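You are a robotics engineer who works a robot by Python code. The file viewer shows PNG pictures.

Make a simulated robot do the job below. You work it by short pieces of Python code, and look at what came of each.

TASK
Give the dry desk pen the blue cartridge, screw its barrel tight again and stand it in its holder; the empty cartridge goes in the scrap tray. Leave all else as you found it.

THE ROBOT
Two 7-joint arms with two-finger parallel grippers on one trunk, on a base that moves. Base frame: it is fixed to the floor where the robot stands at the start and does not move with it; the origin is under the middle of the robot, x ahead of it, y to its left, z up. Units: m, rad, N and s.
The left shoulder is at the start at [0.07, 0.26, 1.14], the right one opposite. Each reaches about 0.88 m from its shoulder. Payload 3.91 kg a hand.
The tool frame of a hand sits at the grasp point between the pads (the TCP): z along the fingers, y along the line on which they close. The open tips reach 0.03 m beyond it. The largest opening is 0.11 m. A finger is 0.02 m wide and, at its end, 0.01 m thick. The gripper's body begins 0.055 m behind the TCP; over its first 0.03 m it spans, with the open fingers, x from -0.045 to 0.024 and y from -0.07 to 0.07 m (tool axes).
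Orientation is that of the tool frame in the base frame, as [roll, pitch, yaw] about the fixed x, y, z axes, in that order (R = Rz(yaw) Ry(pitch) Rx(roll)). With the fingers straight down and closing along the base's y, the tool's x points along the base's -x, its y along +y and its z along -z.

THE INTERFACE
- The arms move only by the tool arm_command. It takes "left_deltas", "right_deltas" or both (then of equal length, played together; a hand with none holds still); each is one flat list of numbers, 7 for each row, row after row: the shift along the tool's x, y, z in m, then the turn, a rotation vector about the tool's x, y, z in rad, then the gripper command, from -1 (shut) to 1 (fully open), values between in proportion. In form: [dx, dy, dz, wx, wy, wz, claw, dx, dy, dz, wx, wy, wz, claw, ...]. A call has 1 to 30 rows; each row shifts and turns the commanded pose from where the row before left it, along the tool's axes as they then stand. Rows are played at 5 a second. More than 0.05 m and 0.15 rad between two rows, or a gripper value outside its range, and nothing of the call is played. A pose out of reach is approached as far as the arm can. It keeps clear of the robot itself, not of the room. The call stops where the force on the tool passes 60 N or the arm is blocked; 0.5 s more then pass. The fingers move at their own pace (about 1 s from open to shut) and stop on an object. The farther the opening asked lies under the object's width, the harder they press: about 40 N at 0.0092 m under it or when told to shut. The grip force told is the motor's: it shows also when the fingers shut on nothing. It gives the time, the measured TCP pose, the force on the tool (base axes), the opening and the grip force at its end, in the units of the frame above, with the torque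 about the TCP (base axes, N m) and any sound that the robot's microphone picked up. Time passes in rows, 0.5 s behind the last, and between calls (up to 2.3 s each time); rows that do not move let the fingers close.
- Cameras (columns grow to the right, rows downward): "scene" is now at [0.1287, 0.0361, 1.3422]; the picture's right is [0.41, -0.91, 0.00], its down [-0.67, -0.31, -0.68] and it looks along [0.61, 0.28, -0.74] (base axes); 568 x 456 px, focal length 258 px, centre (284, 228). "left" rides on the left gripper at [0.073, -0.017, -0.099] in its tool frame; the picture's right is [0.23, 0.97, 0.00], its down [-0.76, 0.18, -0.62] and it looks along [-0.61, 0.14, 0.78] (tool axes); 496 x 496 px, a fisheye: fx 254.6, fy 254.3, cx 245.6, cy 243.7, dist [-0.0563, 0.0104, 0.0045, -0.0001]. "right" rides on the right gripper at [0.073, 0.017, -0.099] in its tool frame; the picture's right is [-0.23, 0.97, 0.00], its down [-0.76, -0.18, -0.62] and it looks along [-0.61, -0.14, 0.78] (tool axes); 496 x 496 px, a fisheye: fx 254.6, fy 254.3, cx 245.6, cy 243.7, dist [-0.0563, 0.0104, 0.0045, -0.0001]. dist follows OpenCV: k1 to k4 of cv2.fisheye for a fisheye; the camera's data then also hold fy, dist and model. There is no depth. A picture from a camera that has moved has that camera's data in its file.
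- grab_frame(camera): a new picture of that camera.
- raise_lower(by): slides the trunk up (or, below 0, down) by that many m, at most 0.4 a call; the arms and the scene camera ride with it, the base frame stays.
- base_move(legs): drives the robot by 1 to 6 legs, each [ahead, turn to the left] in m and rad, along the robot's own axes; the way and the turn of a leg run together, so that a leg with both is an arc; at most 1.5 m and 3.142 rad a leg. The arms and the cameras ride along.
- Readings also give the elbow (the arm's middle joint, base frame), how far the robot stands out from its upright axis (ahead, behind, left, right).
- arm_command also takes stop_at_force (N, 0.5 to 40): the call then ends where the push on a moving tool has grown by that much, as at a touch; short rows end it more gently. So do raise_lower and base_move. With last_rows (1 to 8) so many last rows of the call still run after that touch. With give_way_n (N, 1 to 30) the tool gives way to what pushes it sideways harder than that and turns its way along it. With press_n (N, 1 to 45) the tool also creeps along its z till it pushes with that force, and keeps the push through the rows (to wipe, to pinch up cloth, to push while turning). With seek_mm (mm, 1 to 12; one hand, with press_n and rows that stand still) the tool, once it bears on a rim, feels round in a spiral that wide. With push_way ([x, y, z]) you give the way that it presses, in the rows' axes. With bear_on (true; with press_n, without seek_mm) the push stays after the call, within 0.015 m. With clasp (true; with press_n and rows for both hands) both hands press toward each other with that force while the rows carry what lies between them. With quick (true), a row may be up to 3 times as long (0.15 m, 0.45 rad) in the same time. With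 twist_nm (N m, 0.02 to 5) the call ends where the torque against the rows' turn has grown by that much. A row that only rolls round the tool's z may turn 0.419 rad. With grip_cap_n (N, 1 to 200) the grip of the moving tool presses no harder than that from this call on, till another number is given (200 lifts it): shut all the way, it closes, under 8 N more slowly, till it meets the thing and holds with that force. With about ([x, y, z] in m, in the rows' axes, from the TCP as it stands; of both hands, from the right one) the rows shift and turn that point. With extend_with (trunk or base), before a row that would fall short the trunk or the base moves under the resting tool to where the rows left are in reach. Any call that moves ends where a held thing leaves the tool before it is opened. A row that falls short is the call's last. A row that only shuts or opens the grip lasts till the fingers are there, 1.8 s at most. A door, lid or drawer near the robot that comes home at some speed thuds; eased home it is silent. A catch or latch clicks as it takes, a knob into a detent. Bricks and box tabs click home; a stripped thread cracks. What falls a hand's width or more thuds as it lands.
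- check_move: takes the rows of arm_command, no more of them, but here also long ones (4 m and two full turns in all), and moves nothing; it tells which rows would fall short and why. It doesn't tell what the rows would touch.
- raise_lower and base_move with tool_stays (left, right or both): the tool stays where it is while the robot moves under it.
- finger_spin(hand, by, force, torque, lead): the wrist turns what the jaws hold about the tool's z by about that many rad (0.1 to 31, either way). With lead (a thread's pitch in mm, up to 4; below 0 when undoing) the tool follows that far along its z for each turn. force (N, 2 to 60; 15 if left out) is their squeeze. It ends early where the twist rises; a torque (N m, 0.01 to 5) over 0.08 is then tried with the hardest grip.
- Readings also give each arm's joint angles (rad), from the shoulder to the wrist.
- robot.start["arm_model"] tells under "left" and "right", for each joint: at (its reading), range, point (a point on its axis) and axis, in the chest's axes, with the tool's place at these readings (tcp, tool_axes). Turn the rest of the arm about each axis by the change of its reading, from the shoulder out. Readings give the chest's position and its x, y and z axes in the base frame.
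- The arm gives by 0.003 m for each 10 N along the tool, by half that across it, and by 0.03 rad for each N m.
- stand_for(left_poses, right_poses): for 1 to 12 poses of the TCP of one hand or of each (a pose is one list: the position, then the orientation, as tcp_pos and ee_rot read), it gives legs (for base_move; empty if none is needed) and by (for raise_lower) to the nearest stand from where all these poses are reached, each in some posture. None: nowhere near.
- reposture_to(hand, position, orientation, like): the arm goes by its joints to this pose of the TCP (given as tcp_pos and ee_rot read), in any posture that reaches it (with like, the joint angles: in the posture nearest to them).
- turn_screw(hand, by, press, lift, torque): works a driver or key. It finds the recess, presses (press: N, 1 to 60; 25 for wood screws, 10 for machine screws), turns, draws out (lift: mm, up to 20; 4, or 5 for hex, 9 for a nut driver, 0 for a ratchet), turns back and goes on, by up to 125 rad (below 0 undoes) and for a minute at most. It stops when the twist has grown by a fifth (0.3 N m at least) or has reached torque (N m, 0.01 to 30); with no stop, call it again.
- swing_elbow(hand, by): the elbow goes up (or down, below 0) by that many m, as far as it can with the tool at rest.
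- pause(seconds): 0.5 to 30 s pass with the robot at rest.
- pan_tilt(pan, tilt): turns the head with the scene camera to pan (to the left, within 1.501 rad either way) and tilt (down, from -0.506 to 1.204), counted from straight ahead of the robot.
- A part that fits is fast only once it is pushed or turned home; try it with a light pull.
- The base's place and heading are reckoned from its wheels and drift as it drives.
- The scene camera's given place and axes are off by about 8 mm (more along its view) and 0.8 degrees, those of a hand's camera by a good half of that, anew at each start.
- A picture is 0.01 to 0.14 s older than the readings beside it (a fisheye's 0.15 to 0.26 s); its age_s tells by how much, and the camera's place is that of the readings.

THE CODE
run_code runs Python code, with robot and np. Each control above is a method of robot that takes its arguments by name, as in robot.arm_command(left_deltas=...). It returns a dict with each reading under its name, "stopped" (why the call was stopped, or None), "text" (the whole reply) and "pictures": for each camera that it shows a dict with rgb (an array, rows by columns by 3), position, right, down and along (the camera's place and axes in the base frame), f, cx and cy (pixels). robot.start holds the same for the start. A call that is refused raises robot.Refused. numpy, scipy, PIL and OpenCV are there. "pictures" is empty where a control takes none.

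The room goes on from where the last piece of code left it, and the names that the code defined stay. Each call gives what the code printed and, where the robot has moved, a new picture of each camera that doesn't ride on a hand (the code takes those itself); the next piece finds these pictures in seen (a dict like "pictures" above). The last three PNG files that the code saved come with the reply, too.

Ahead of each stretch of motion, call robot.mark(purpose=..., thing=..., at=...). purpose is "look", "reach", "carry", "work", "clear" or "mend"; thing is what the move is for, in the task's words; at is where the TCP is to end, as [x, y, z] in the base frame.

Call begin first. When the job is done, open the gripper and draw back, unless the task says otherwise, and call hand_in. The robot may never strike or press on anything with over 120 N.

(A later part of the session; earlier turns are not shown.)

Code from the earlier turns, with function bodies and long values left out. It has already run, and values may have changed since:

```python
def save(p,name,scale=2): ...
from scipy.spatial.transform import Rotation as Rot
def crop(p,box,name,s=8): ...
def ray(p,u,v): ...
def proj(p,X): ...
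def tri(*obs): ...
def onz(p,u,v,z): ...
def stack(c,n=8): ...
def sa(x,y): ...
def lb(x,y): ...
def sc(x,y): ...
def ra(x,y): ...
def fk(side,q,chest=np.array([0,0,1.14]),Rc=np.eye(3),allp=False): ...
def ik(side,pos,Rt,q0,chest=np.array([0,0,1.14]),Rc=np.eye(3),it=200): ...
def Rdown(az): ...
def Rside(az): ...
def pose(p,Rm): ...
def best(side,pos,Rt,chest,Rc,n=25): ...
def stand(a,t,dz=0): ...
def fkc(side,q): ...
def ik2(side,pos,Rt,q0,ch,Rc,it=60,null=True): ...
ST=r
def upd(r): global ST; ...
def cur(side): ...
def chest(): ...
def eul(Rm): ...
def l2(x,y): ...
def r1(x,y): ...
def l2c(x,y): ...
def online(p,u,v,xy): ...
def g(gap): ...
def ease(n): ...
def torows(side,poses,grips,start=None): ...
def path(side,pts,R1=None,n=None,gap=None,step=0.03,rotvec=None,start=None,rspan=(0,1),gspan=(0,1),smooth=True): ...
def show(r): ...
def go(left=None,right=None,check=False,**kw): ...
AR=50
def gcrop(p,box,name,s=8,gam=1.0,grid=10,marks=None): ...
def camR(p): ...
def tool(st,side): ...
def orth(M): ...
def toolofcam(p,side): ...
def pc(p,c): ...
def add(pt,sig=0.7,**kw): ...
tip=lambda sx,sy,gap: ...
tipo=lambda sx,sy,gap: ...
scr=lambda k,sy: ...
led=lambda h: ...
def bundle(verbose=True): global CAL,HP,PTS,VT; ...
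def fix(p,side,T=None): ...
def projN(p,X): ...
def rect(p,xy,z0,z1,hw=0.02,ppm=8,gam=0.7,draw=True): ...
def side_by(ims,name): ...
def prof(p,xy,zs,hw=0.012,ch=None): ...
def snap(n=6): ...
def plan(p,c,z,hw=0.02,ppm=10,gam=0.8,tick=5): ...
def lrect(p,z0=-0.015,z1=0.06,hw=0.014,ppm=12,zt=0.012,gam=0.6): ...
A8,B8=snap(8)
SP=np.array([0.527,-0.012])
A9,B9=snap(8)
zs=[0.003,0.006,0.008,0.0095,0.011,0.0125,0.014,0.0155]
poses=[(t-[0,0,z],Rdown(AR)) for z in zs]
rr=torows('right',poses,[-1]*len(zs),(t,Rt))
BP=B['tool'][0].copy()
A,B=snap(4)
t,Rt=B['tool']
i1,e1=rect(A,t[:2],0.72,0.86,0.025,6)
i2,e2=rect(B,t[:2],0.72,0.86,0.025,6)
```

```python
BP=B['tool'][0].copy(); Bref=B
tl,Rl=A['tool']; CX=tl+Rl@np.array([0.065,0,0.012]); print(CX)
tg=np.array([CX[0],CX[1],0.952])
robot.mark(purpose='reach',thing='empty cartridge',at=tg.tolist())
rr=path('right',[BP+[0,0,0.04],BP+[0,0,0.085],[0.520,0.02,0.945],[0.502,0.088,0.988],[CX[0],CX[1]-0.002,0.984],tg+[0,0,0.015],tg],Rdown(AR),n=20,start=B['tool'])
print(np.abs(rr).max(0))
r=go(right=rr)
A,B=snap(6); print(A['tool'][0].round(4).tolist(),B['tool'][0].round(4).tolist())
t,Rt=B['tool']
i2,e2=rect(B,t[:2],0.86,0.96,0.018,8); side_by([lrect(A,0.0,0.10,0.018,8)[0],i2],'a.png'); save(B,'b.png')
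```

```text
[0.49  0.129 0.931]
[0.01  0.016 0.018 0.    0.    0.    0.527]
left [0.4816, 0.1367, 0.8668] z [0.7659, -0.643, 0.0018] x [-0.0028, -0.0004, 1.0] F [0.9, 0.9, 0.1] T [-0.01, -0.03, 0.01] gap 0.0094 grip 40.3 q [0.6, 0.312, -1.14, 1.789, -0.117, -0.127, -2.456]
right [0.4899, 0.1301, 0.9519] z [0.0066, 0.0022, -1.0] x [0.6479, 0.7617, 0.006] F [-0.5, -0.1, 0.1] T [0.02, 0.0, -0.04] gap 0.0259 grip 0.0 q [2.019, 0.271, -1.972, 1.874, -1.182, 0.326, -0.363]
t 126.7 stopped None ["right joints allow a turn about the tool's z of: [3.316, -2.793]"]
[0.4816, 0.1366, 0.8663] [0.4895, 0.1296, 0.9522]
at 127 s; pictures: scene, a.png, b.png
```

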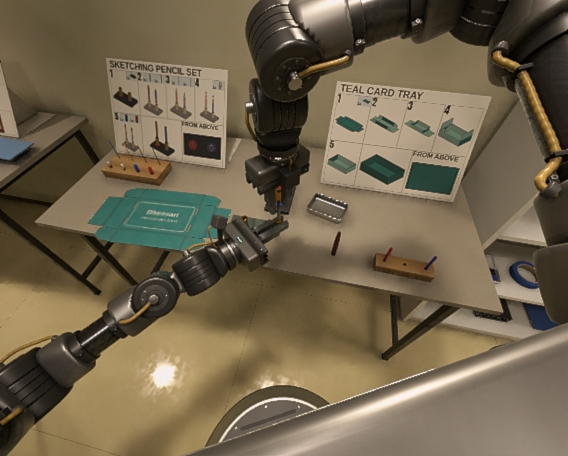

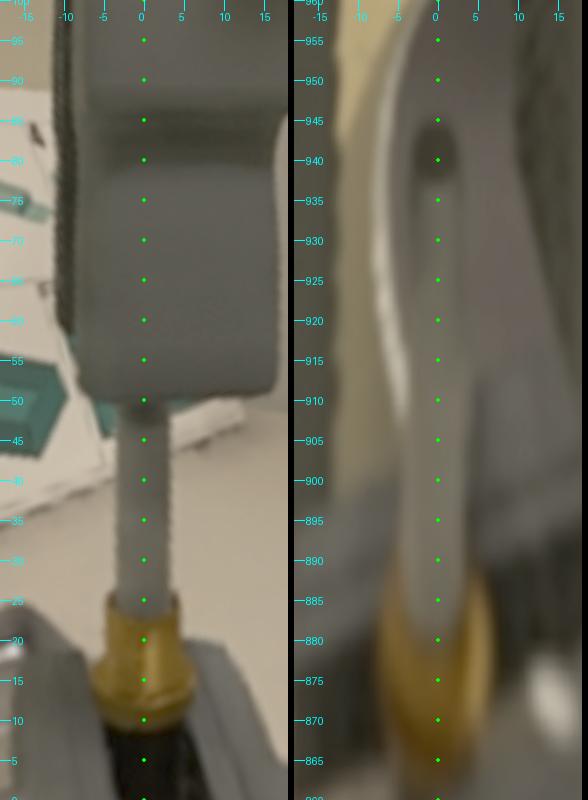

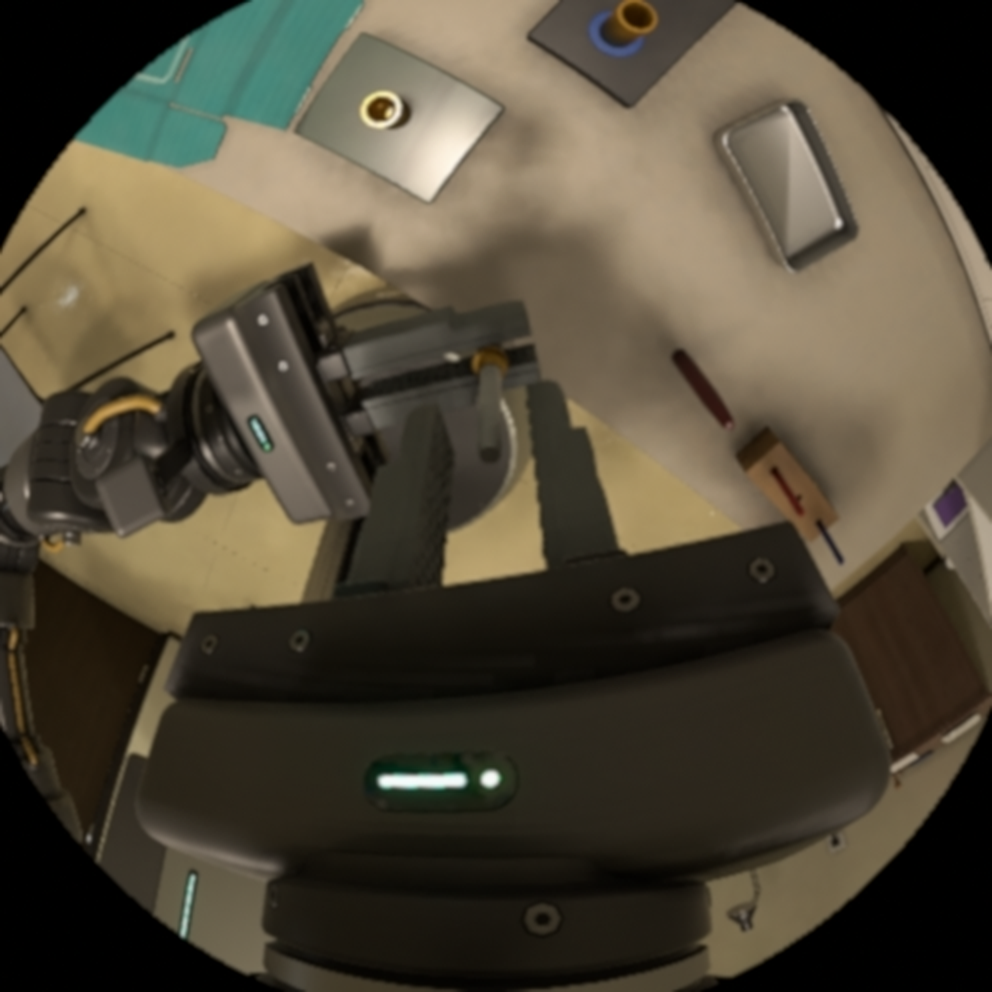

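```python
A10,B10=A,B
robot.mark(purpose='reach',thing='empty cartridge',at=t.tolist())
r=go(right=[[0,0,0,0,0,0,-1]],grip_cap_n=18)
robot.mark(purpose='work',thing='empty cartridge',at=(t+[0,0,0.036]).tolist())
zs=[0.002,0.004,0.007,0.010,0.014,0.019,0.025,0.031,0.036]
rr=torows('right',[(t+[0,0,z],Rt) for z in zs],[-1]*len(zs),(t,Rt))
r=go(right=rr)
A11,B11=snap(8); A,B=A11,B11; print(A['tool'][0].round(4).tolist(),B['tool'][0].round(4).tolist())
t,Rt=B['tool']
i2,e2=rect(B,t[:2],0.86,0.99,0.018,8); side_by([lrect(A,0.0,0.11,0.018,9)[0],i2],'a.png'); gcrop(A,(220,140,300,240),'b.png',10,0.7)
```

```text
left [0.4813, 0.1366, 0.8671] z [0.7678, -0.6407, 0.004] x [-0.0058, -0.0006, 1.0] F [0.5, -0.1, 0.3] T [0.0, -0.03, 0.01] gap 0.0094 grip 40.3 q [0.6, 0.314, -1.14, 1.789, -0.115, -0.127, -2.457]
right [0.4907, 0.1292, 0.9524] z [0.0052, 0.0022, -1.0] x [0.6441, 0.765, 0.005] F [-0.2, 0.6, -0.4] T [-0.02, -0.01, 0.0] gap 0.0063 grip 17.4 q [2.018, 0.272, -1.972, 1.876, -1.183, 0.323, -0.363]
t 128.5 stopped None ["right joints allow a turn about the tool's z of: [3.316, -2.793]"]
left [0.4814, 0.1367, 0.8668] z [0.7665, -0.6422, 0.0025] x [-0.0038, -0.0006, 1.0] F [-0.3, 0.0, -0.8] T [0.0, 0.01, 0.0] gap 0.0094 grip 40.0 q [0.6, 0.314, -1.14, 1.789, -0.117, -0.127, -2.456]
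right [0.4915, 0.1277, 0.9884] z [0.0053, 0.0007, -1.0] x [0.6463, 0.763, 0.004] F [-0.6, 0.1, -0.4] T [-0.04, -0.01, 0.01] gap 0.0063 grip 17.1 q [2.082, 0.279, -1.941, 1.862, -1.22, 0.403, -0.382]
t 130.6 stopped None ["right joints allow a turn about the tool's z of: [3.316, -2.793]", 'heard: pop']
[0.4814, 0.1366, 0.8663] [0.4913, 0.1286, 0.9882]
at 131 s; pictures: scene, a.png, b.png
```

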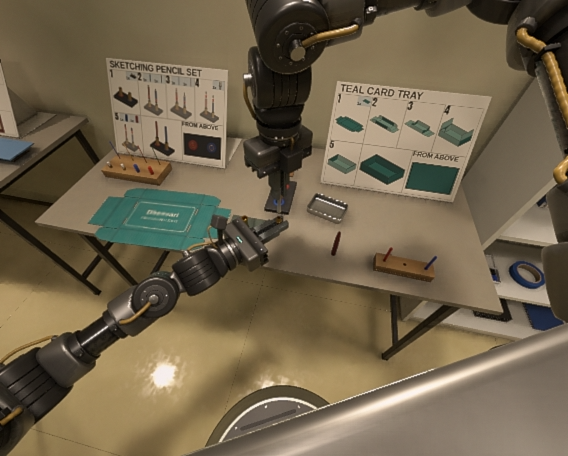

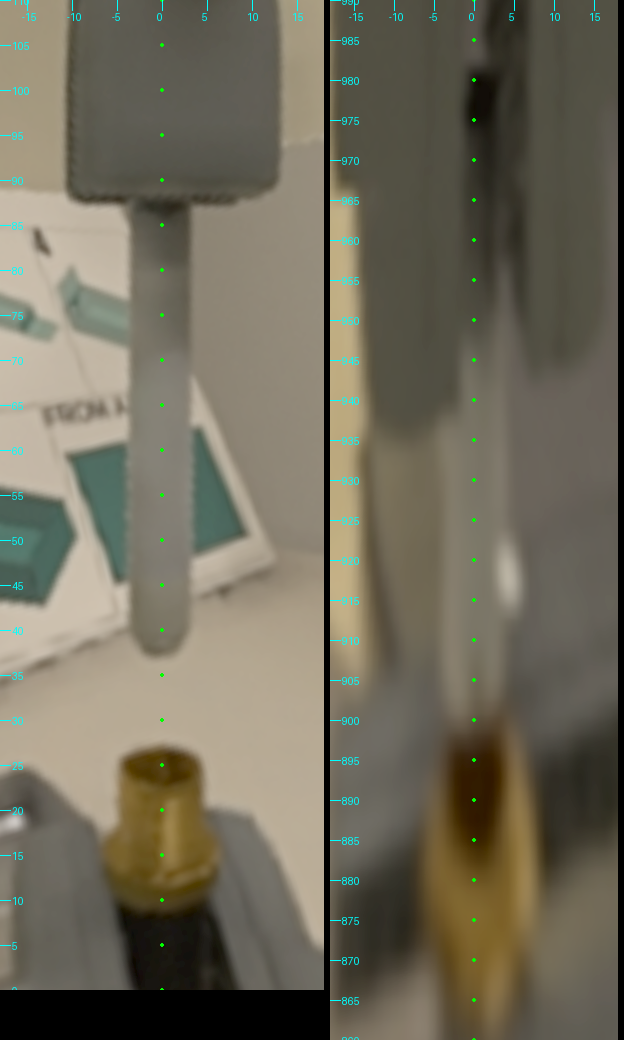

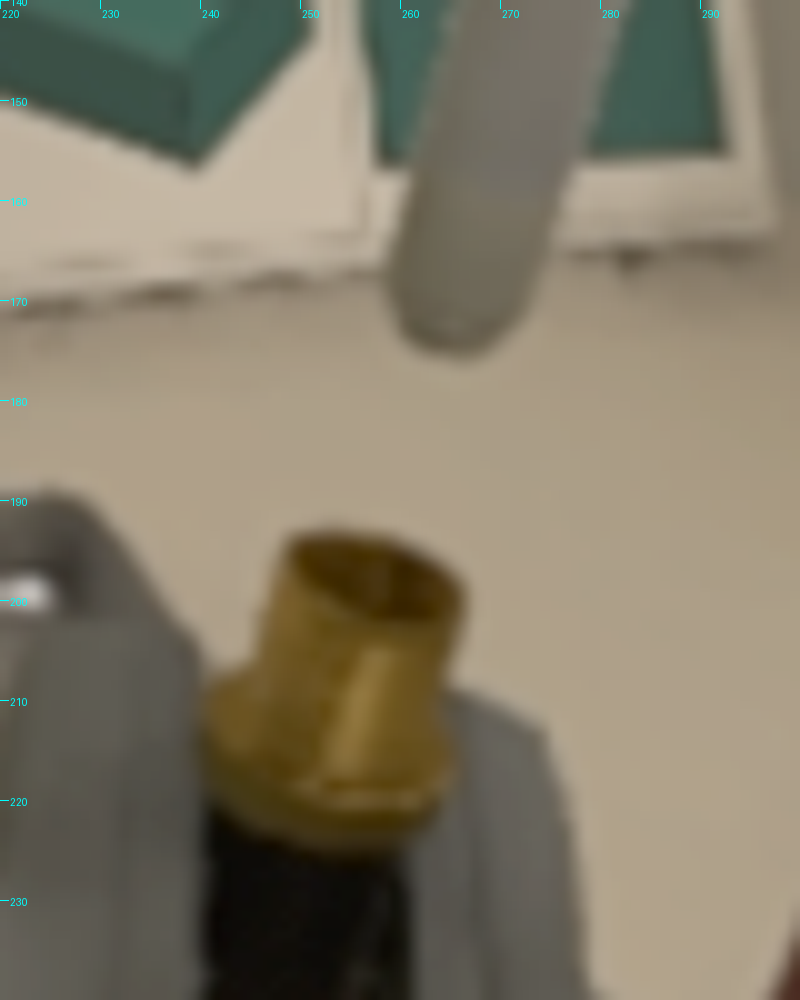

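```python
# tray rim corners from two views
gcrop(B10,(345,40,440,145),'a.png',9,0.8); gcrop(A8,(150,175,250,240),'b.png',10,0.8)
print('poster foot',onz(A8,150,182,0.74),onz(A8,297,163,0.74))
side_by([plan(B10,[0.679,0.026],0.7595,0.07,4,tick=10),plan(A8,[0.679,0.026],0.7595,0.07,4,tick=10)],'c.png')
```

```text
poster foot [0.802 0.059 0.74 ] [ 0.81  -0.367  0.74 ]
at 131 s; pictures: a.png, b.png, c.png
```

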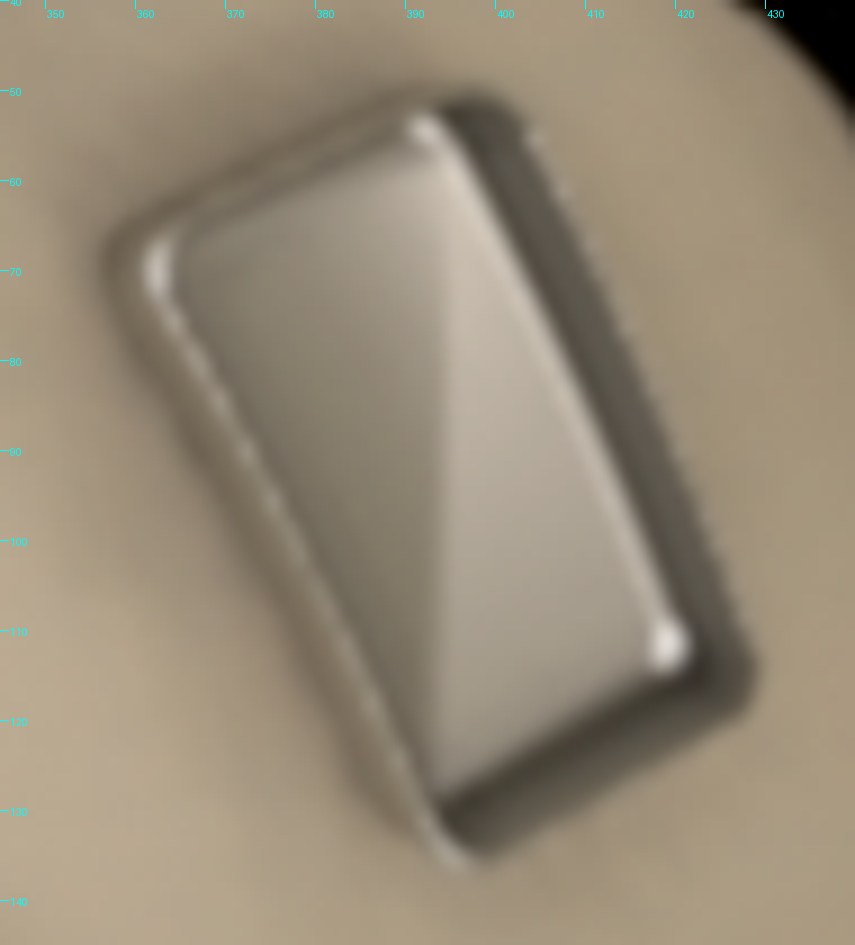

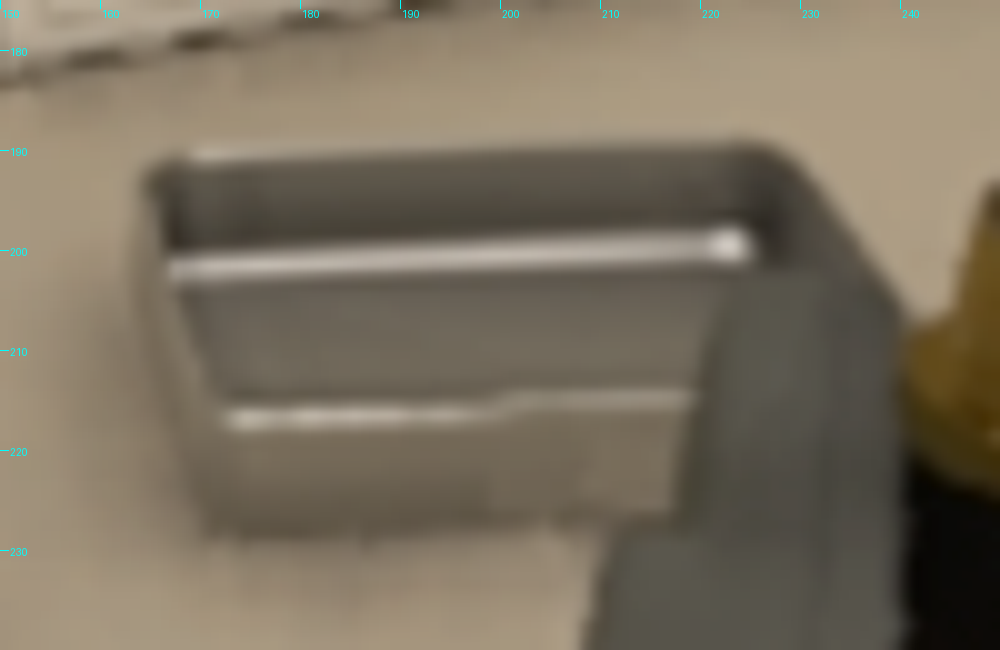

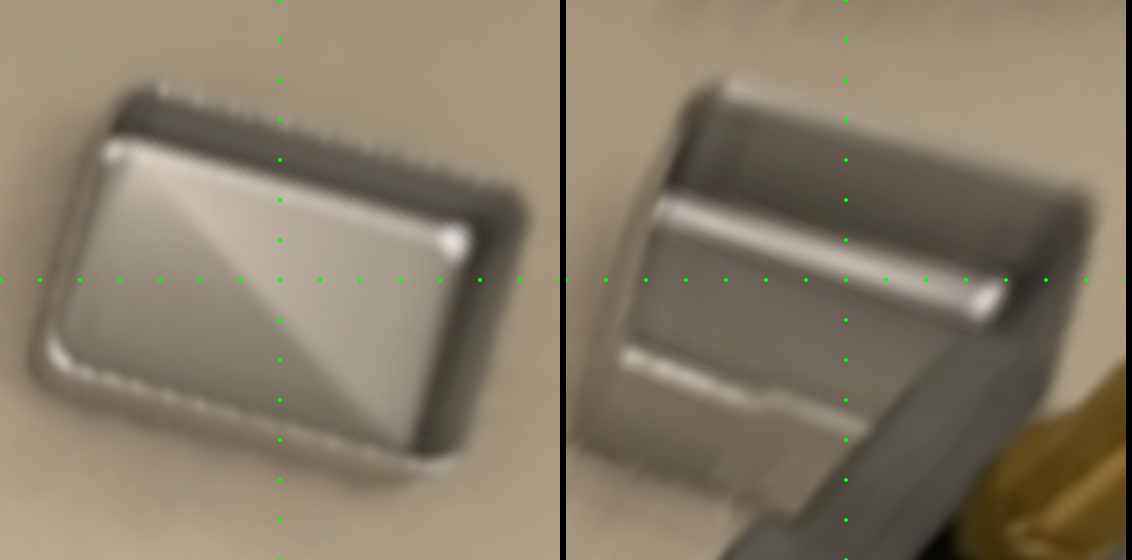

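```python
TC=np.array([0.680,0.0235,0]); uT=np.array([np.cos(np.radians(75)),np.sin(np.radians(75)),0])
th=np.radians(50); zt=uT*np.sin(th)+[0,0,-np.cos(th)]; xt=uT*np.cos(th)+[0,0,np.sin(th)]
RT=np.c_[xt,np.cross(zt,xt),zt]
bot=TC+0.033*uT+[0,0,0.749]; tT=bot-0.0837*zt; print(tT)
rrT=path('right',[[0.54,0.10,0.985],[0.625,0.025,0.92],tT+[-0.002,-0.003,0.035],tT],RT,n=18,start=B11['tool'],rspan=(0.08,0.85))
print(np.abs(rrT).max(0)); go(right=rrT,check=True)
ch,Rc=chest(); print(ik2('right',tT,RT,ST['right_joint angles'],ch,Rc))
def playout(rows,start):
    p,Rm=start; out=[]
    for r_ in rows:
        p=p+Rm@r_[:3]; Rm=Rm@Rot.from_rotvec(r_[3:6]).as_matrix(); out.append((p,Rm))
    return out
for p,Rm in playout(rrT,B11['tool']): print(p,'end',p+0.0837*Rm[:,2],'corner',p+Rm@[-0.045,-0.08,-0.055])
```

```text
[ 0.672 -0.007  0.803]
[0.014 0.02  0.011 0.018 0.079 0.038 1.   ]
every row is in reach
(array([ 1.222,  1.085, -1.66 ,  1.706, -0.351,  0.034, -1.879]), np.float64(3.188872858294072e-16), np.float64(0.8076971835678894), array([ 0.504, -0.388,  1.066]))
[0.501 0.124 0.988] end [0.501 0.124 0.904] corner [0.41  0.141 1.043]
[0.512 0.117 0.988] end [0.512 0.117 0.904] corner [0.422 0.135 1.042]
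[0.525 0.11  0.987] end [0.527 0.113 0.903] corner [0.433 0.123 1.04 ]
[0.539 0.101 0.985] end [0.543 0.109 0.902] corner [0.445 0.109 1.037]
[0.553 0.09  0.982] end [0.559 0.103 0.9  ] corner [0.457 0.093 1.031]
[0.567 0.078 0.975] end [0.576 0.096 0.894] corner [0.471 0.074 1.021]
[0.582 0.065 0.965] end [0.593 0.089 0.885] corner [0.484 0.054 1.006]
[0.597 0.051 0.952] end [0.609 0.081 0.874] corner [0.498 0.034 0.989]
[0.611 0.038 0.937] end [0.625 0.074 0.863] corner [0.511 0.014 0.969]
[0.623 0.026 0.922] end [0.639 0.068 0.851] corner [ 0.524 -0.003  0.948]
[0.636 0.016 0.907] end [0.652 0.063 0.84 ] corner [ 0.537 -0.018  0.927]
[0.648 0.006 0.89 ] end [0.665 0.058 0.827] corner [ 0.55  -0.033  0.904]
[ 0.659 -0.002  0.872] end [0.675 0.055 0.813] corner [ 0.561 -0.046  0.881]
[ 0.666 -0.007  0.856] end [0.683 0.053 0.8  ] corner [ 0.57  -0.054  0.858]
[ 0.67 -0.01  0.84] end [0.686 0.052 0.786] corner [ 0.574 -0.057  0.841]
[ 0.671 -0.009  0.826] end [0.688 0.053 0.772] corner [ 0.575 -0.057  0.827]
[ 0.672 -0.008  0.813] end [0.688 0.054 0.76 ] corner [ 0.576 -0.056  0.814]
[ 0.672 -0.007  0.803] end [0.689 0.055 0.749] corner [ 0.576 -0.054  0.804]
at 131 s; pictures: scene
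```

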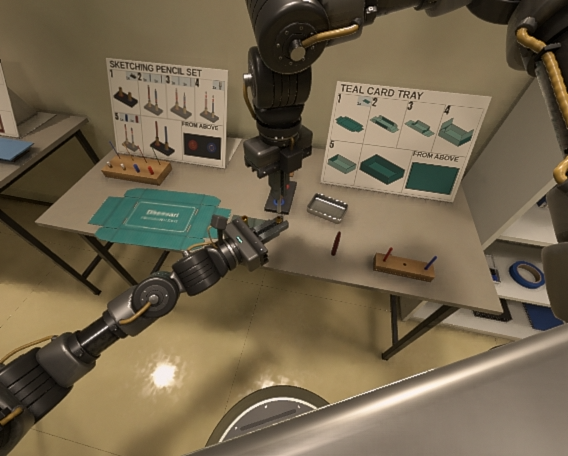

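```python
robot.mark(purpose='carry',thing='empty cartridge',at=tT.tolist())
r=go(right=rrT)
A,B=snap(4); print(B['tool'][0].round(4).tolist())
gcrop(A,(150,120,330,290),'a.png',5,0.8); save(B,'b.png')
```

```text
left [0.4818, 0.1365, 0.8667] z [0.7652, -0.6438, 0.0018] x [-0.0027, -0.0005, 1.0] F [0.7, -1.1, -0.4] T [-0.02, 0.01, -0.02] gap 0.0094 grip 40.6 q [0.6, 0.314, -1.14, 1.789, -0.117, -0.129, -2.456]
right [0.6716, -0.0051, 0.8025] z [0.1953, 0.741, -0.6425] x [0.1651, 0.621, 0.7663] F [0.0, -0.5, -0.2] T [0.02, 0.0, 0.03] gap 0.0063 grip 16.5 q [1.485, 1.044, -2.086, 1.716, -0.134, 0.052, -1.775]
t 134.6 stopped None ["right joints allow a turn about the tool's z of: [4.887, -1.222]"]
[0.6714, -0.0051, 0.8025]
at 135 s; pictures: scene, a.png, b.png
```

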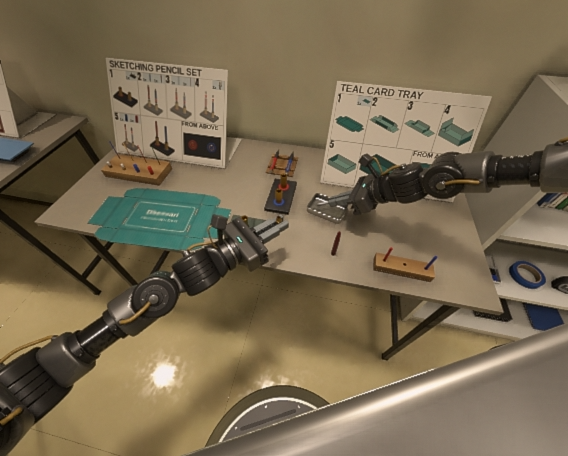

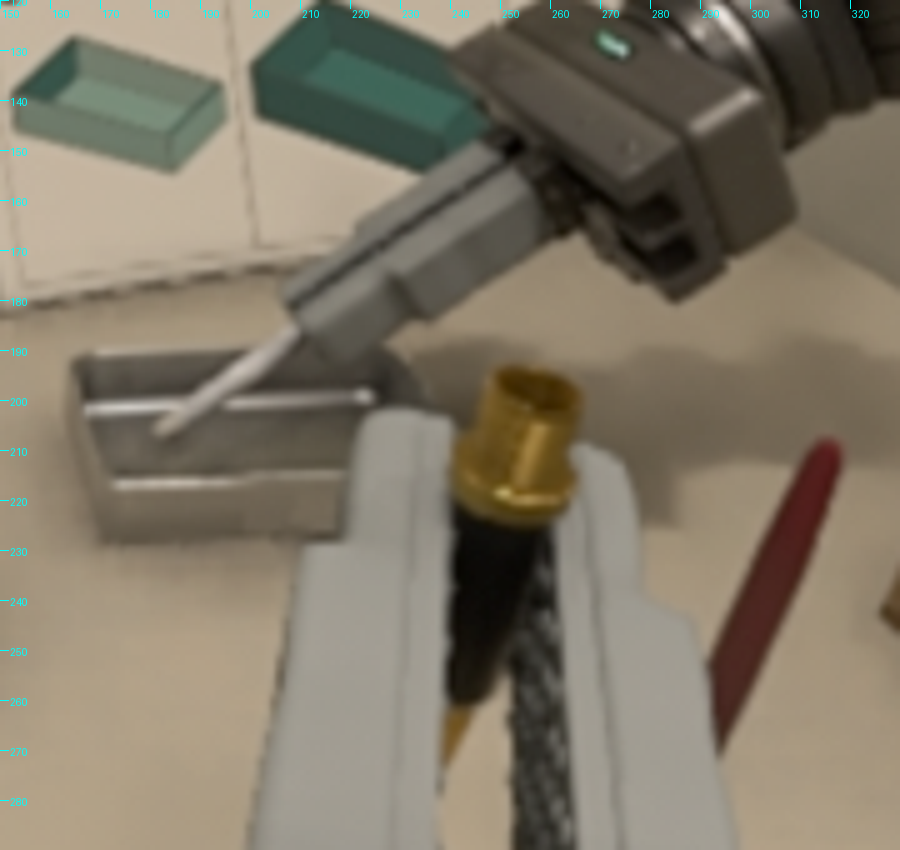

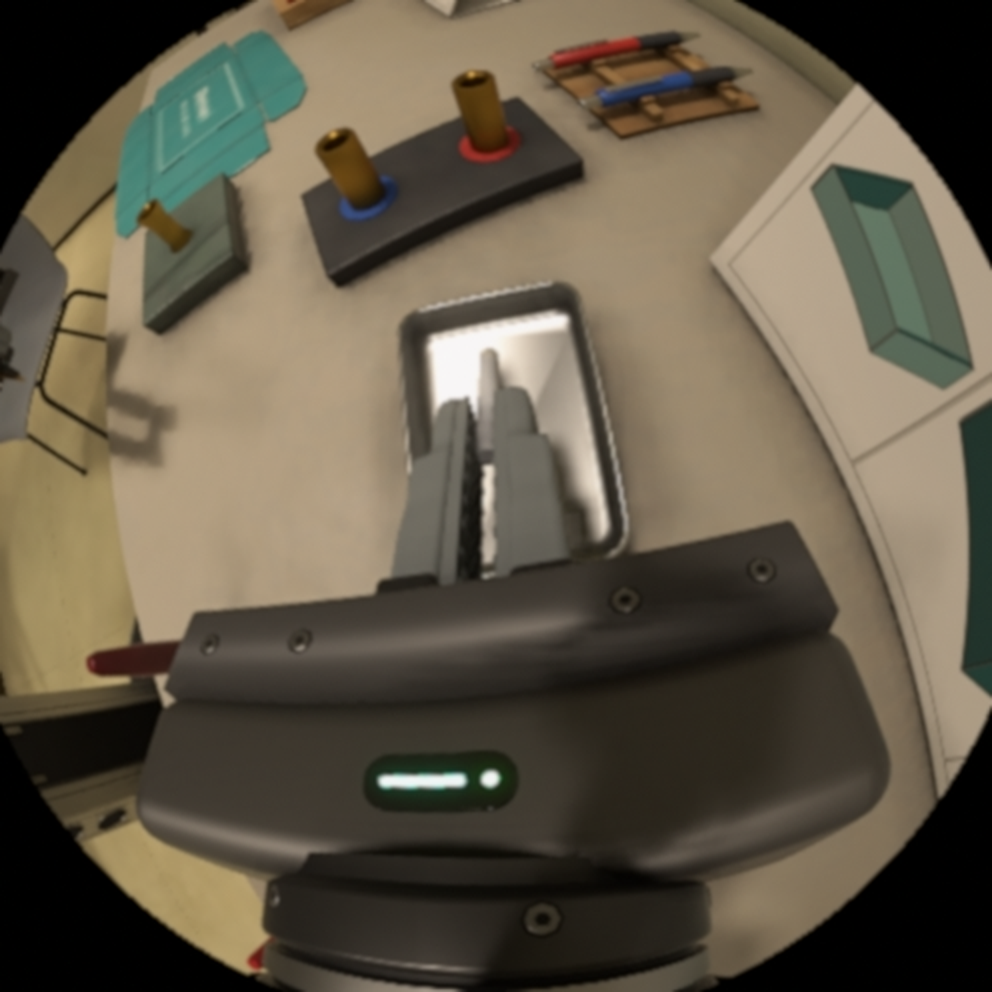

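```python
robot.mark(purpose='clear',thing='empty cartridge',at=tT.tolist())
r=go(right=[[0,0,0,0,0,0,g(0.026)]])
A,B=snap(3)
gcrop(A,(150,160,260,240),'a.png',7,0.8); gcrop(B,(180,130,330,300),'b.png',5,1.0)
gcrop(A8,(320,190,390,260),'c.png',12,0.8)
print(proj(A8,[0.5225,-0.2376,0.8161]),proj(A8,[0.5211,-0.2381,0.7642]),proj(B8,[0.5225,-0.2376,0.8161]),proj(B8,[0.5211,-0.2381,0.7642]))
```

```text
left [0.4816, 0.1366, 0.8668] z [0.7671, -0.6415, 0.0018] x [-0.0028, -0.0005, 1.0] F [0.6, -0.1, 0.0] T [-0.01, 0.0, 0.02] gap 0.0094 grip 40.0 q [0.6, 0.312, -1.14, 1.789, -0.117, -0.129, -2.456]
right [0.6717, -0.0051, 0.8023] z [0.1953, 0.741, -0.6425] x [0.1651, 0.621, 0.7663] F [1.0, 0.1, 0.0] T [0.01, -0.01, 0.03] gap 0.0263 grip 0.1 q [1.485, 1.044, -2.086, 1.714, -0.134, 0.052, -1.775]
t 135.4 stopped None ["right joints allow a turn about the tool's z of: [4.887, -1.222]"]
[380.047 199.1  ] [368.973 222.17 ] [ 56.384 222.279] [ 69.05  206.953]
at 135 s; pictures: scene, a.png, b.png, c.png
```

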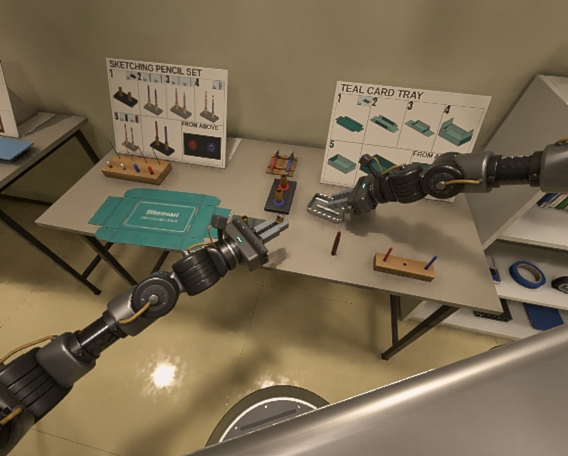

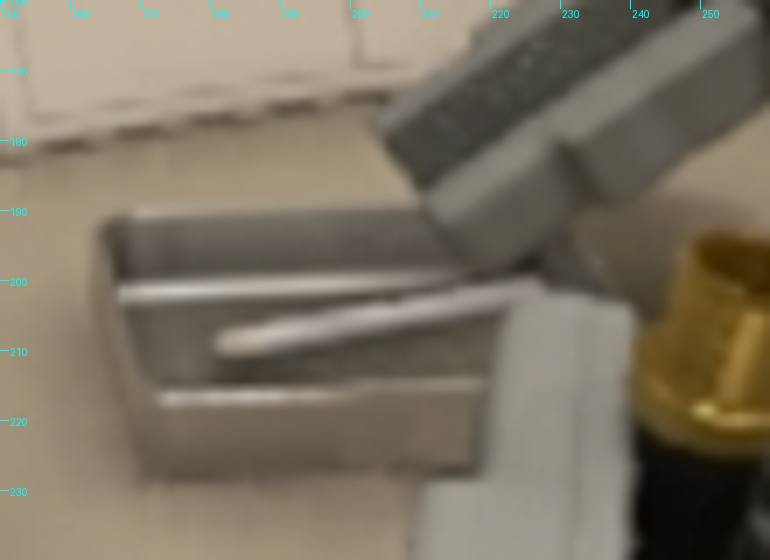

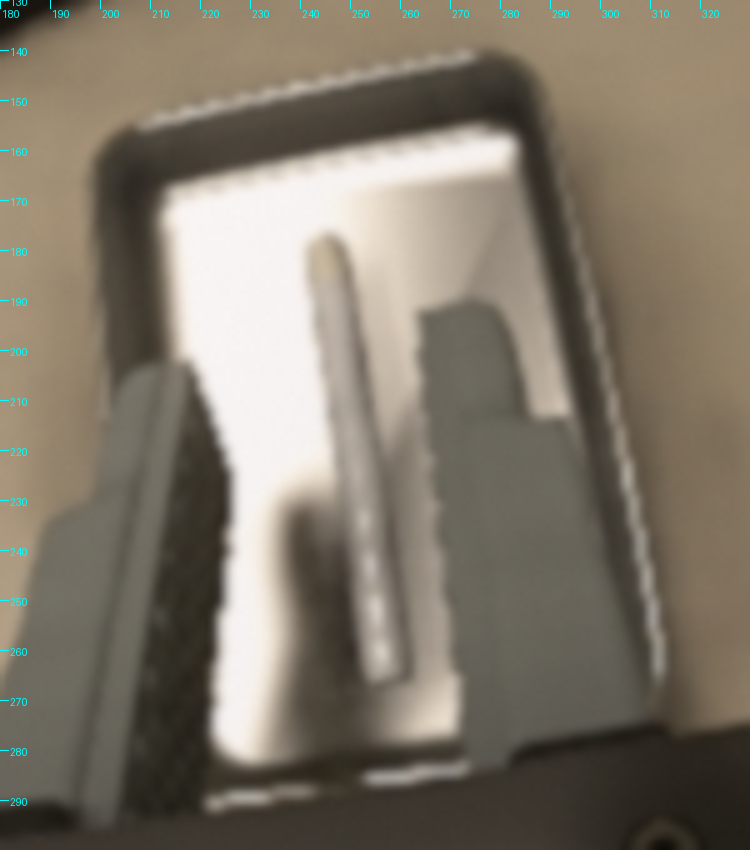

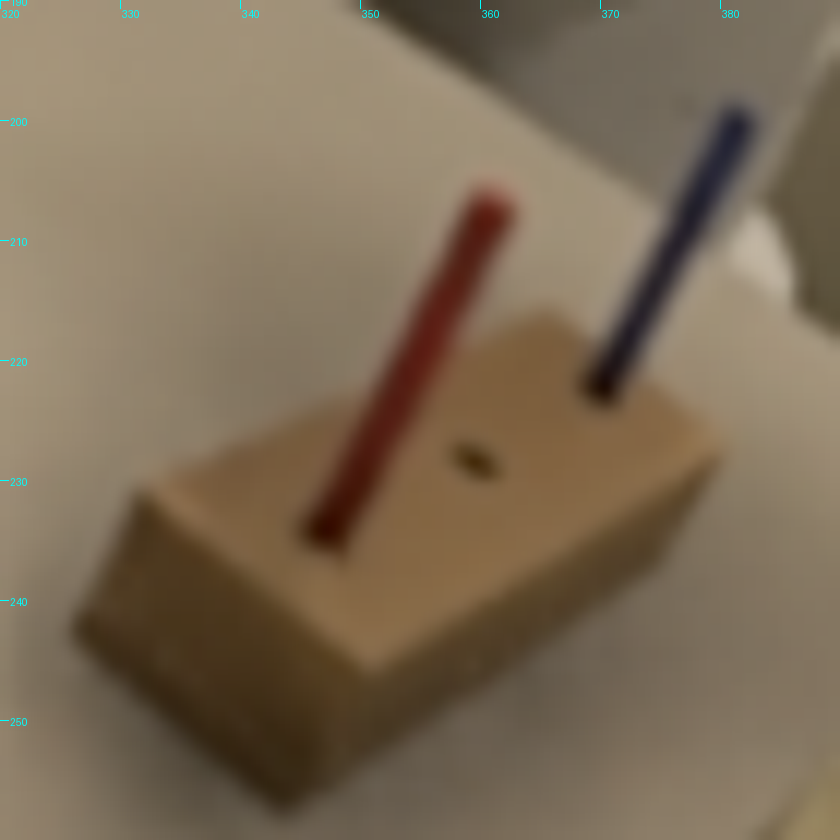

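```python
print(tri((A8,381.6,199.8),(B8,56,221.5)),tri((A8,370,222.3),(B8,69.5,206.3)))
tB=np.array([0.5205,-0.2385,0.868])
rrB=path('right',[[0.664,-0.03,0.845],[0.62,-0.12,0.885],[0.545,-0.22,0.882],tB],Rdown(AR),n=17,start=B['tool'],rspan=(0.05,0.85))
print(np.abs(rrB).max(0)); go(right=rrB,check=True)
for p,Rm in playout(rrB,B['tool']): print(p,'tip',p+0.03*Rm[:,2],'corner',p+Rm@[-0.045,-0.08,-0.055])
ch,Rc=chest()
for z in (0.82,0.87,0.9): print(ik2('right',[0.52,-0.238,z],Rdown(AR),ST['right_joint angles'],ch,Rc))
```

```text
(array([ 0.52 , -0.236,  0.817]), [0.0007, 0.0007]) (array([ 0.518, -0.232,  0.768]), [0.0006, 0.0006])
[0.023 0.003 0.021 0.018 0.081 0.039 0.527]
every row is in reach
[ 0.671 -0.01   0.813] tip [0.676 0.013 0.794] corner [ 0.575 -0.058  0.814]
[ 0.669 -0.016  0.826] tip [0.675 0.006 0.806] corner [ 0.573 -0.063  0.829]
[ 0.666 -0.024  0.839] tip [ 0.672 -0.004  0.817] corner [ 0.569 -0.068  0.847]
[ 0.662 -0.035  0.849] tip [ 0.668 -0.016  0.827] corner [ 0.564 -0.076  0.863]
[ 0.656 -0.05   0.86 ] tip [ 0.662 -0.032  0.836] corner [ 0.557 -0.086  0.879]
[ 0.648 -0.068  0.871] tip [ 0.653 -0.053  0.846] corner [ 0.548 -0.1    0.895]
[ 0.637 -0.089  0.879] tip [ 0.642 -0.075  0.853] corner [ 0.538 -0.115  0.909]
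[ 0.626 -0.11   0.884] tip [ 0.63  -0.099  0.857] corner [ 0.527 -0.13   0.92 ]
[ 0.614 -0.13   0.885] tip [ 0.618 -0.121  0.857] corner [ 0.516 -0.143  0.926]
[ 0.601 -0.15   0.885] tip [ 0.604 -0.143  0.856] corner [ 0.504 -0.157  0.93 ]
[ 0.588 -0.17   0.884] tip [ 0.59  -0.165  0.855] corner [ 0.492 -0.169  0.933]
[ 0.574 -0.188  0.884] tip [ 0.575 -0.185  0.854] corner [ 0.481 -0.181  0.936]
[ 0.561 -0.203  0.883] tip [ 0.562 -0.202  0.853] corner [ 0.47  -0.19   0.937]
[ 0.549 -0.216  0.882] tip [ 0.549 -0.216  0.852] corner [ 0.459 -0.199  0.937]
[ 0.538 -0.226  0.88 ] tip [ 0.538 -0.226  0.85 ] corner [ 0.448 -0.209  0.935]
[ 0.529 -0.233  0.874] tip [ 0.529 -0.233  0.844] corner [ 0.438 -0.216  0.929]
[ 0.52  -0.239  0.868] tip [ 0.52  -0.239  0.838] corner [ 0.43  -0.222  0.923]
(array([ 1.829,  1.312, -2.113,  2.225, -1.297, -0.124, -1.072]), np.float64(1.3597399555105182e-16), np.float64(0.1690655741403746), array([ 0.463, -0.454,  1.153]))
(array([ 2.082,  1.313, -2.205,  2.284, -1.386,  0.005, -1.02 ]), np.float64(7.850462293418876e-17), np.float64(0.08037492623479148), array([ 0.455, -0.459,  1.18 ]))
(array([ 2.229,  1.305, -2.254,  2.307, -1.431,  0.09 , -1.   ]), np.float64(1.6883057536160649e-16), np.float64(0.03514213774170849), array([ 0.45 , -0.461,  1.197]))
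at 135 s; pictures: scene
```

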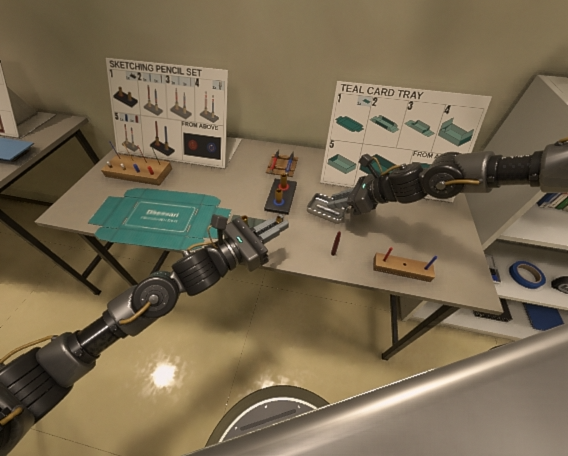

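```python
robot.mark(purpose='reach',thing='blue cartridge',at=tB.tolist())
r=go(right=rrB)
A12,B12=snap(8); A,B=A12,B12; print(B['tool'][0].round(4).tolist())
t,Rt=B['tool']
i1,e1=rect(A,t[:2],0.75,0.87,0.025,7); i2,e2=rect(B,t[:2],0.75,0.87,0.025,7); side_by([i1,i2],'a.png'); print(e1,e2)
gcrop(B,(200,130,300,250),'b.png',8,0.7); save(B,'c.png')
```

```text
left [0.4816, 0.1365, 0.8669] z [0.7665, -0.6422, 0.0017] x [-0.0027, -0.0007, 1.0] F [-1.3, 0.1, -0.6] T [-0.03, 0.0, -0.02] gap 0.0094 grip 39.7 q [0.604, 0.314, -1.138, 1.796, -0.12, -0.136, -2.45]
right [0.5199, -0.2397, 0.8683] z [0.0007, 0.0033, -1.0] x [0.6433, 0.7656, 0.003] F [-0.2, 0.8, -0.6] T [-0.01, 0.0, 0.02] gap 0.0263 grip 0.0 q [2.107, 1.318, -2.227, 2.285, -1.384, 0.009, -1.025]
t 139.2 stopped None ["right joints allow a turn about the tool's z of: [4.014, -1.92]"]
[0.5198, -0.2395, 0.8687]
[-0.976 -0.217  0.   ] [-0.592  0.806  0.   ]
at 139 s; pictures: scene, a.png, b.png, c.png
```

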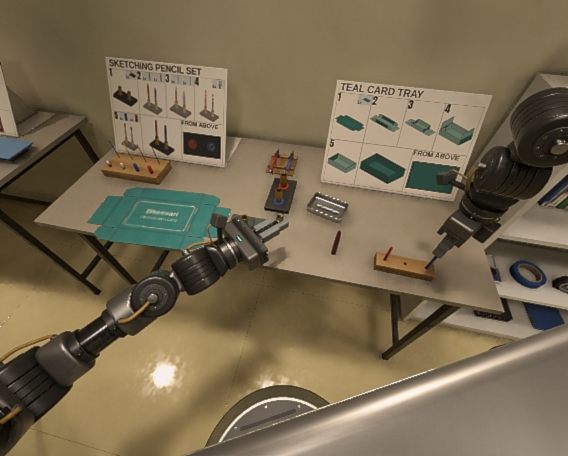

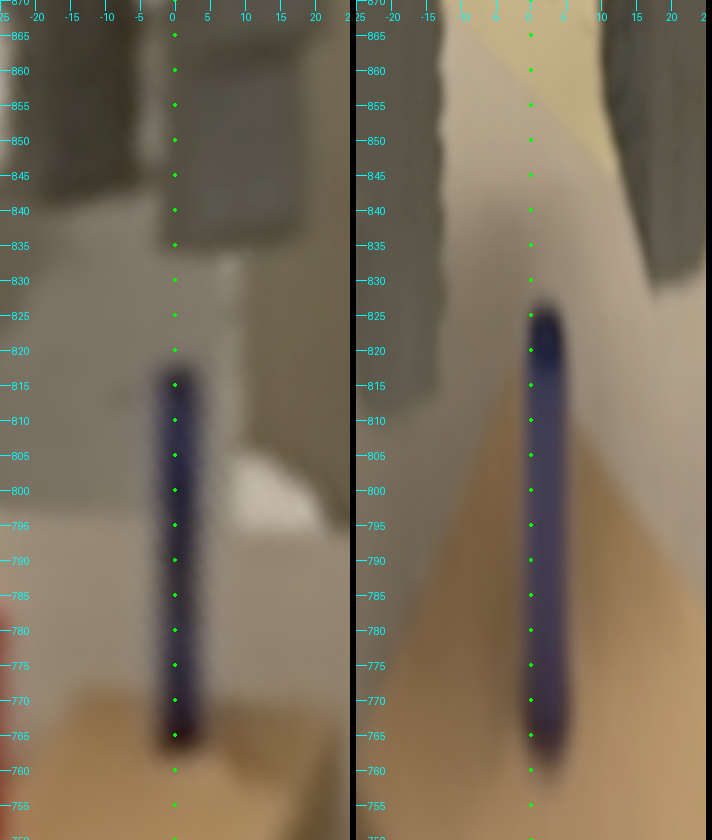

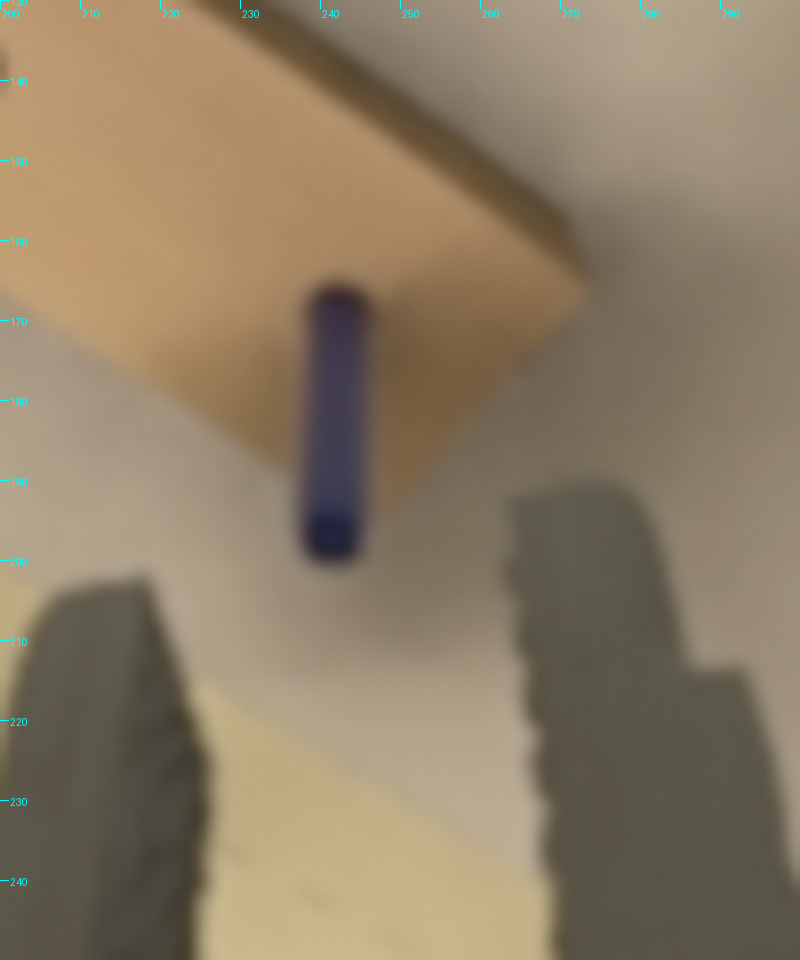

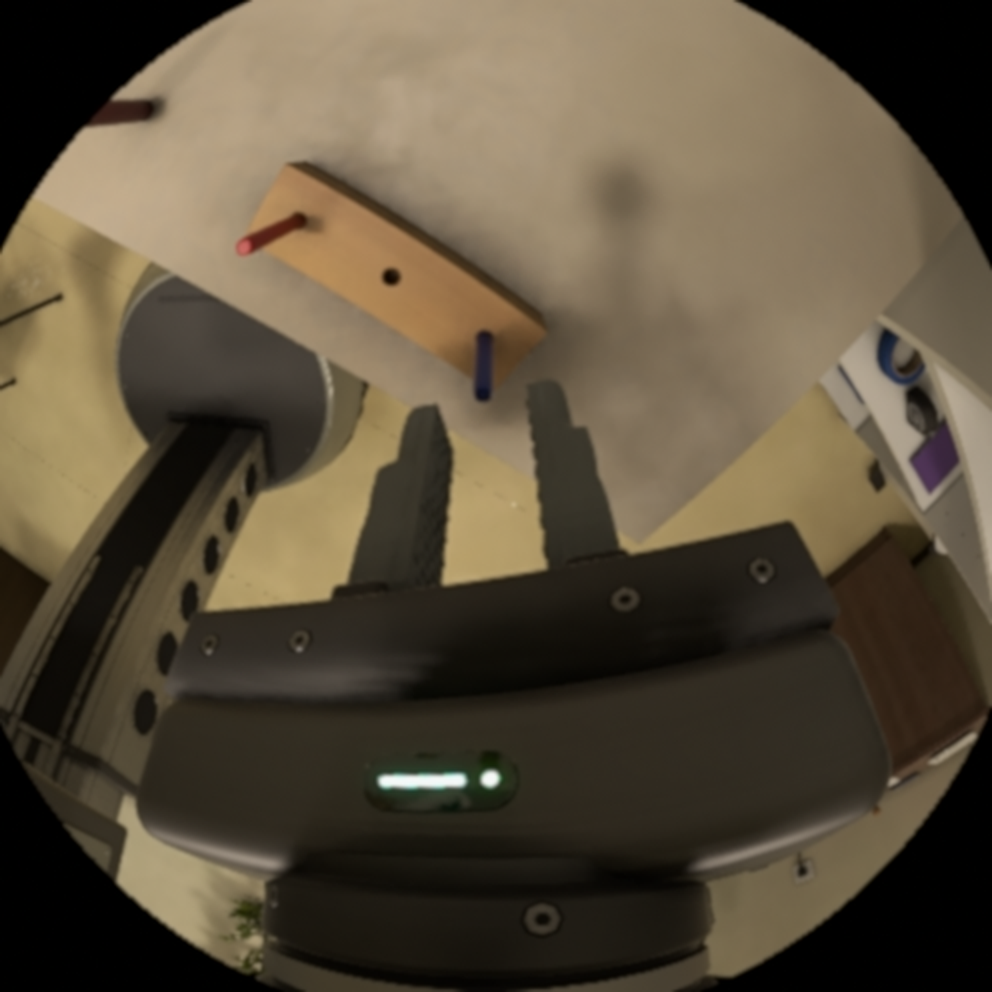

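```python
def axisfit(obs):
    """obs: (picture, xy used, lateral offset in m) -> xy of an upright line"""
    M=[];b=[]
    for p,xy,off in obs:
        c=np.array(xy[:2]); n=c-p['position'][:2]; n/=np.linalg.norm(n); e=np.array([n[1],-n[0]]); q=c+off*e
        n=q-p['position'][:2]; n/=np.linalg.norm(n); e=np.array([n[1],-n[0]]); M.append(e); b.append(e@q)
    return np.linalg.lstsq(np.array(M),np.array(b),rcond=None)[0]
print(axisfit([(A,t,0.0006),(B,t,0.0021)]).round(4).tolist())
for z in (0.815,0.817,0.819): print(onz(B,241.5,196.8,z).tolist())
for z in (0.763,0.765): print(onz(B,242.2,169.2,z).tolist())
print(tri((A,*proj(A,np.r_[t[:2]+0.0006*e1[:2],0.8172])),(B,241.5,196.8)))
```

```text
[0.5188, -0.2377]
[0.516, -0.2396, 0.815]
[0.5168, -0.239, 0.817]
[0.5177, -0.2383, 0.819]
[0.5163, -0.2391, 0.763]
[0.5169, -0.2387, 0.765]
(array([ 0.518, -0.238,  0.818]), [0.0008, 0.0008])
at 139 s; pictures: none, as the robot has not moved
```

```python
tg=np.array([0.5176,-0.2386,0.820])
robot.mark(purpose='reach',thing='blue cartridge',at=tg.tolist())
rr=path('right',[tg+[0,0,0.022],tg],Rdown(AR),n=6,gap=0.018,start=B['tool'])
r=go(right=rr)
A,B=snap(6); print(B['tool'][0].round(4).tolist())
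t,Rt=B['tool']
i1,e1=rect(A,t[:2],0.75,0.85,0.025,7); i2,e2=rect(B,t[:2],0.75,0.85,0.02,8); side_by([i1,i2],'a.png'); print(e1,e2)
gcrop(B,(200,150,300,270),'b.png',8,0.7,marks=[proj(B,np.r_[t[:2],0.8178]),proj(B,np.r_[t[:2],0.7645])])
```

```text
left [0.4816, 0.1366, 0.8668] z [0.7684, -0.6399, 0.0018] x [-0.0027, -0.0005, 1.0] F [-1.0, -0.2, -0.5] T [0.0, -0.03, -0.02] gap 0.0094 grip 40.4 q [0.6, 0.312, -1.14, 1.789, -0.117, -0.129, -2.456]
right [0.5189, -0.2377, 0.8206] z [-0.0037, -0.0035, -1.0] x [0.6425, 0.7663, -0.005] F [0.0, 1.1, 0.2] T [0.0, 0.0, 0.02] gap 0.0234 grip 0.1 q [1.948, 1.288, -2.278, 2.227, -1.236, -0.12, -1.068]
t 141.0 stopped None ["right joints allow a turn about the tool's z of: [4.014, -1.92]"]
[0.518, -0.2382, 0.8204]
[-0.977 -0.214  0.   ] [-0.594  0.804  0.   ]
at 141 s; pictures: scene, a.png, b.png
```

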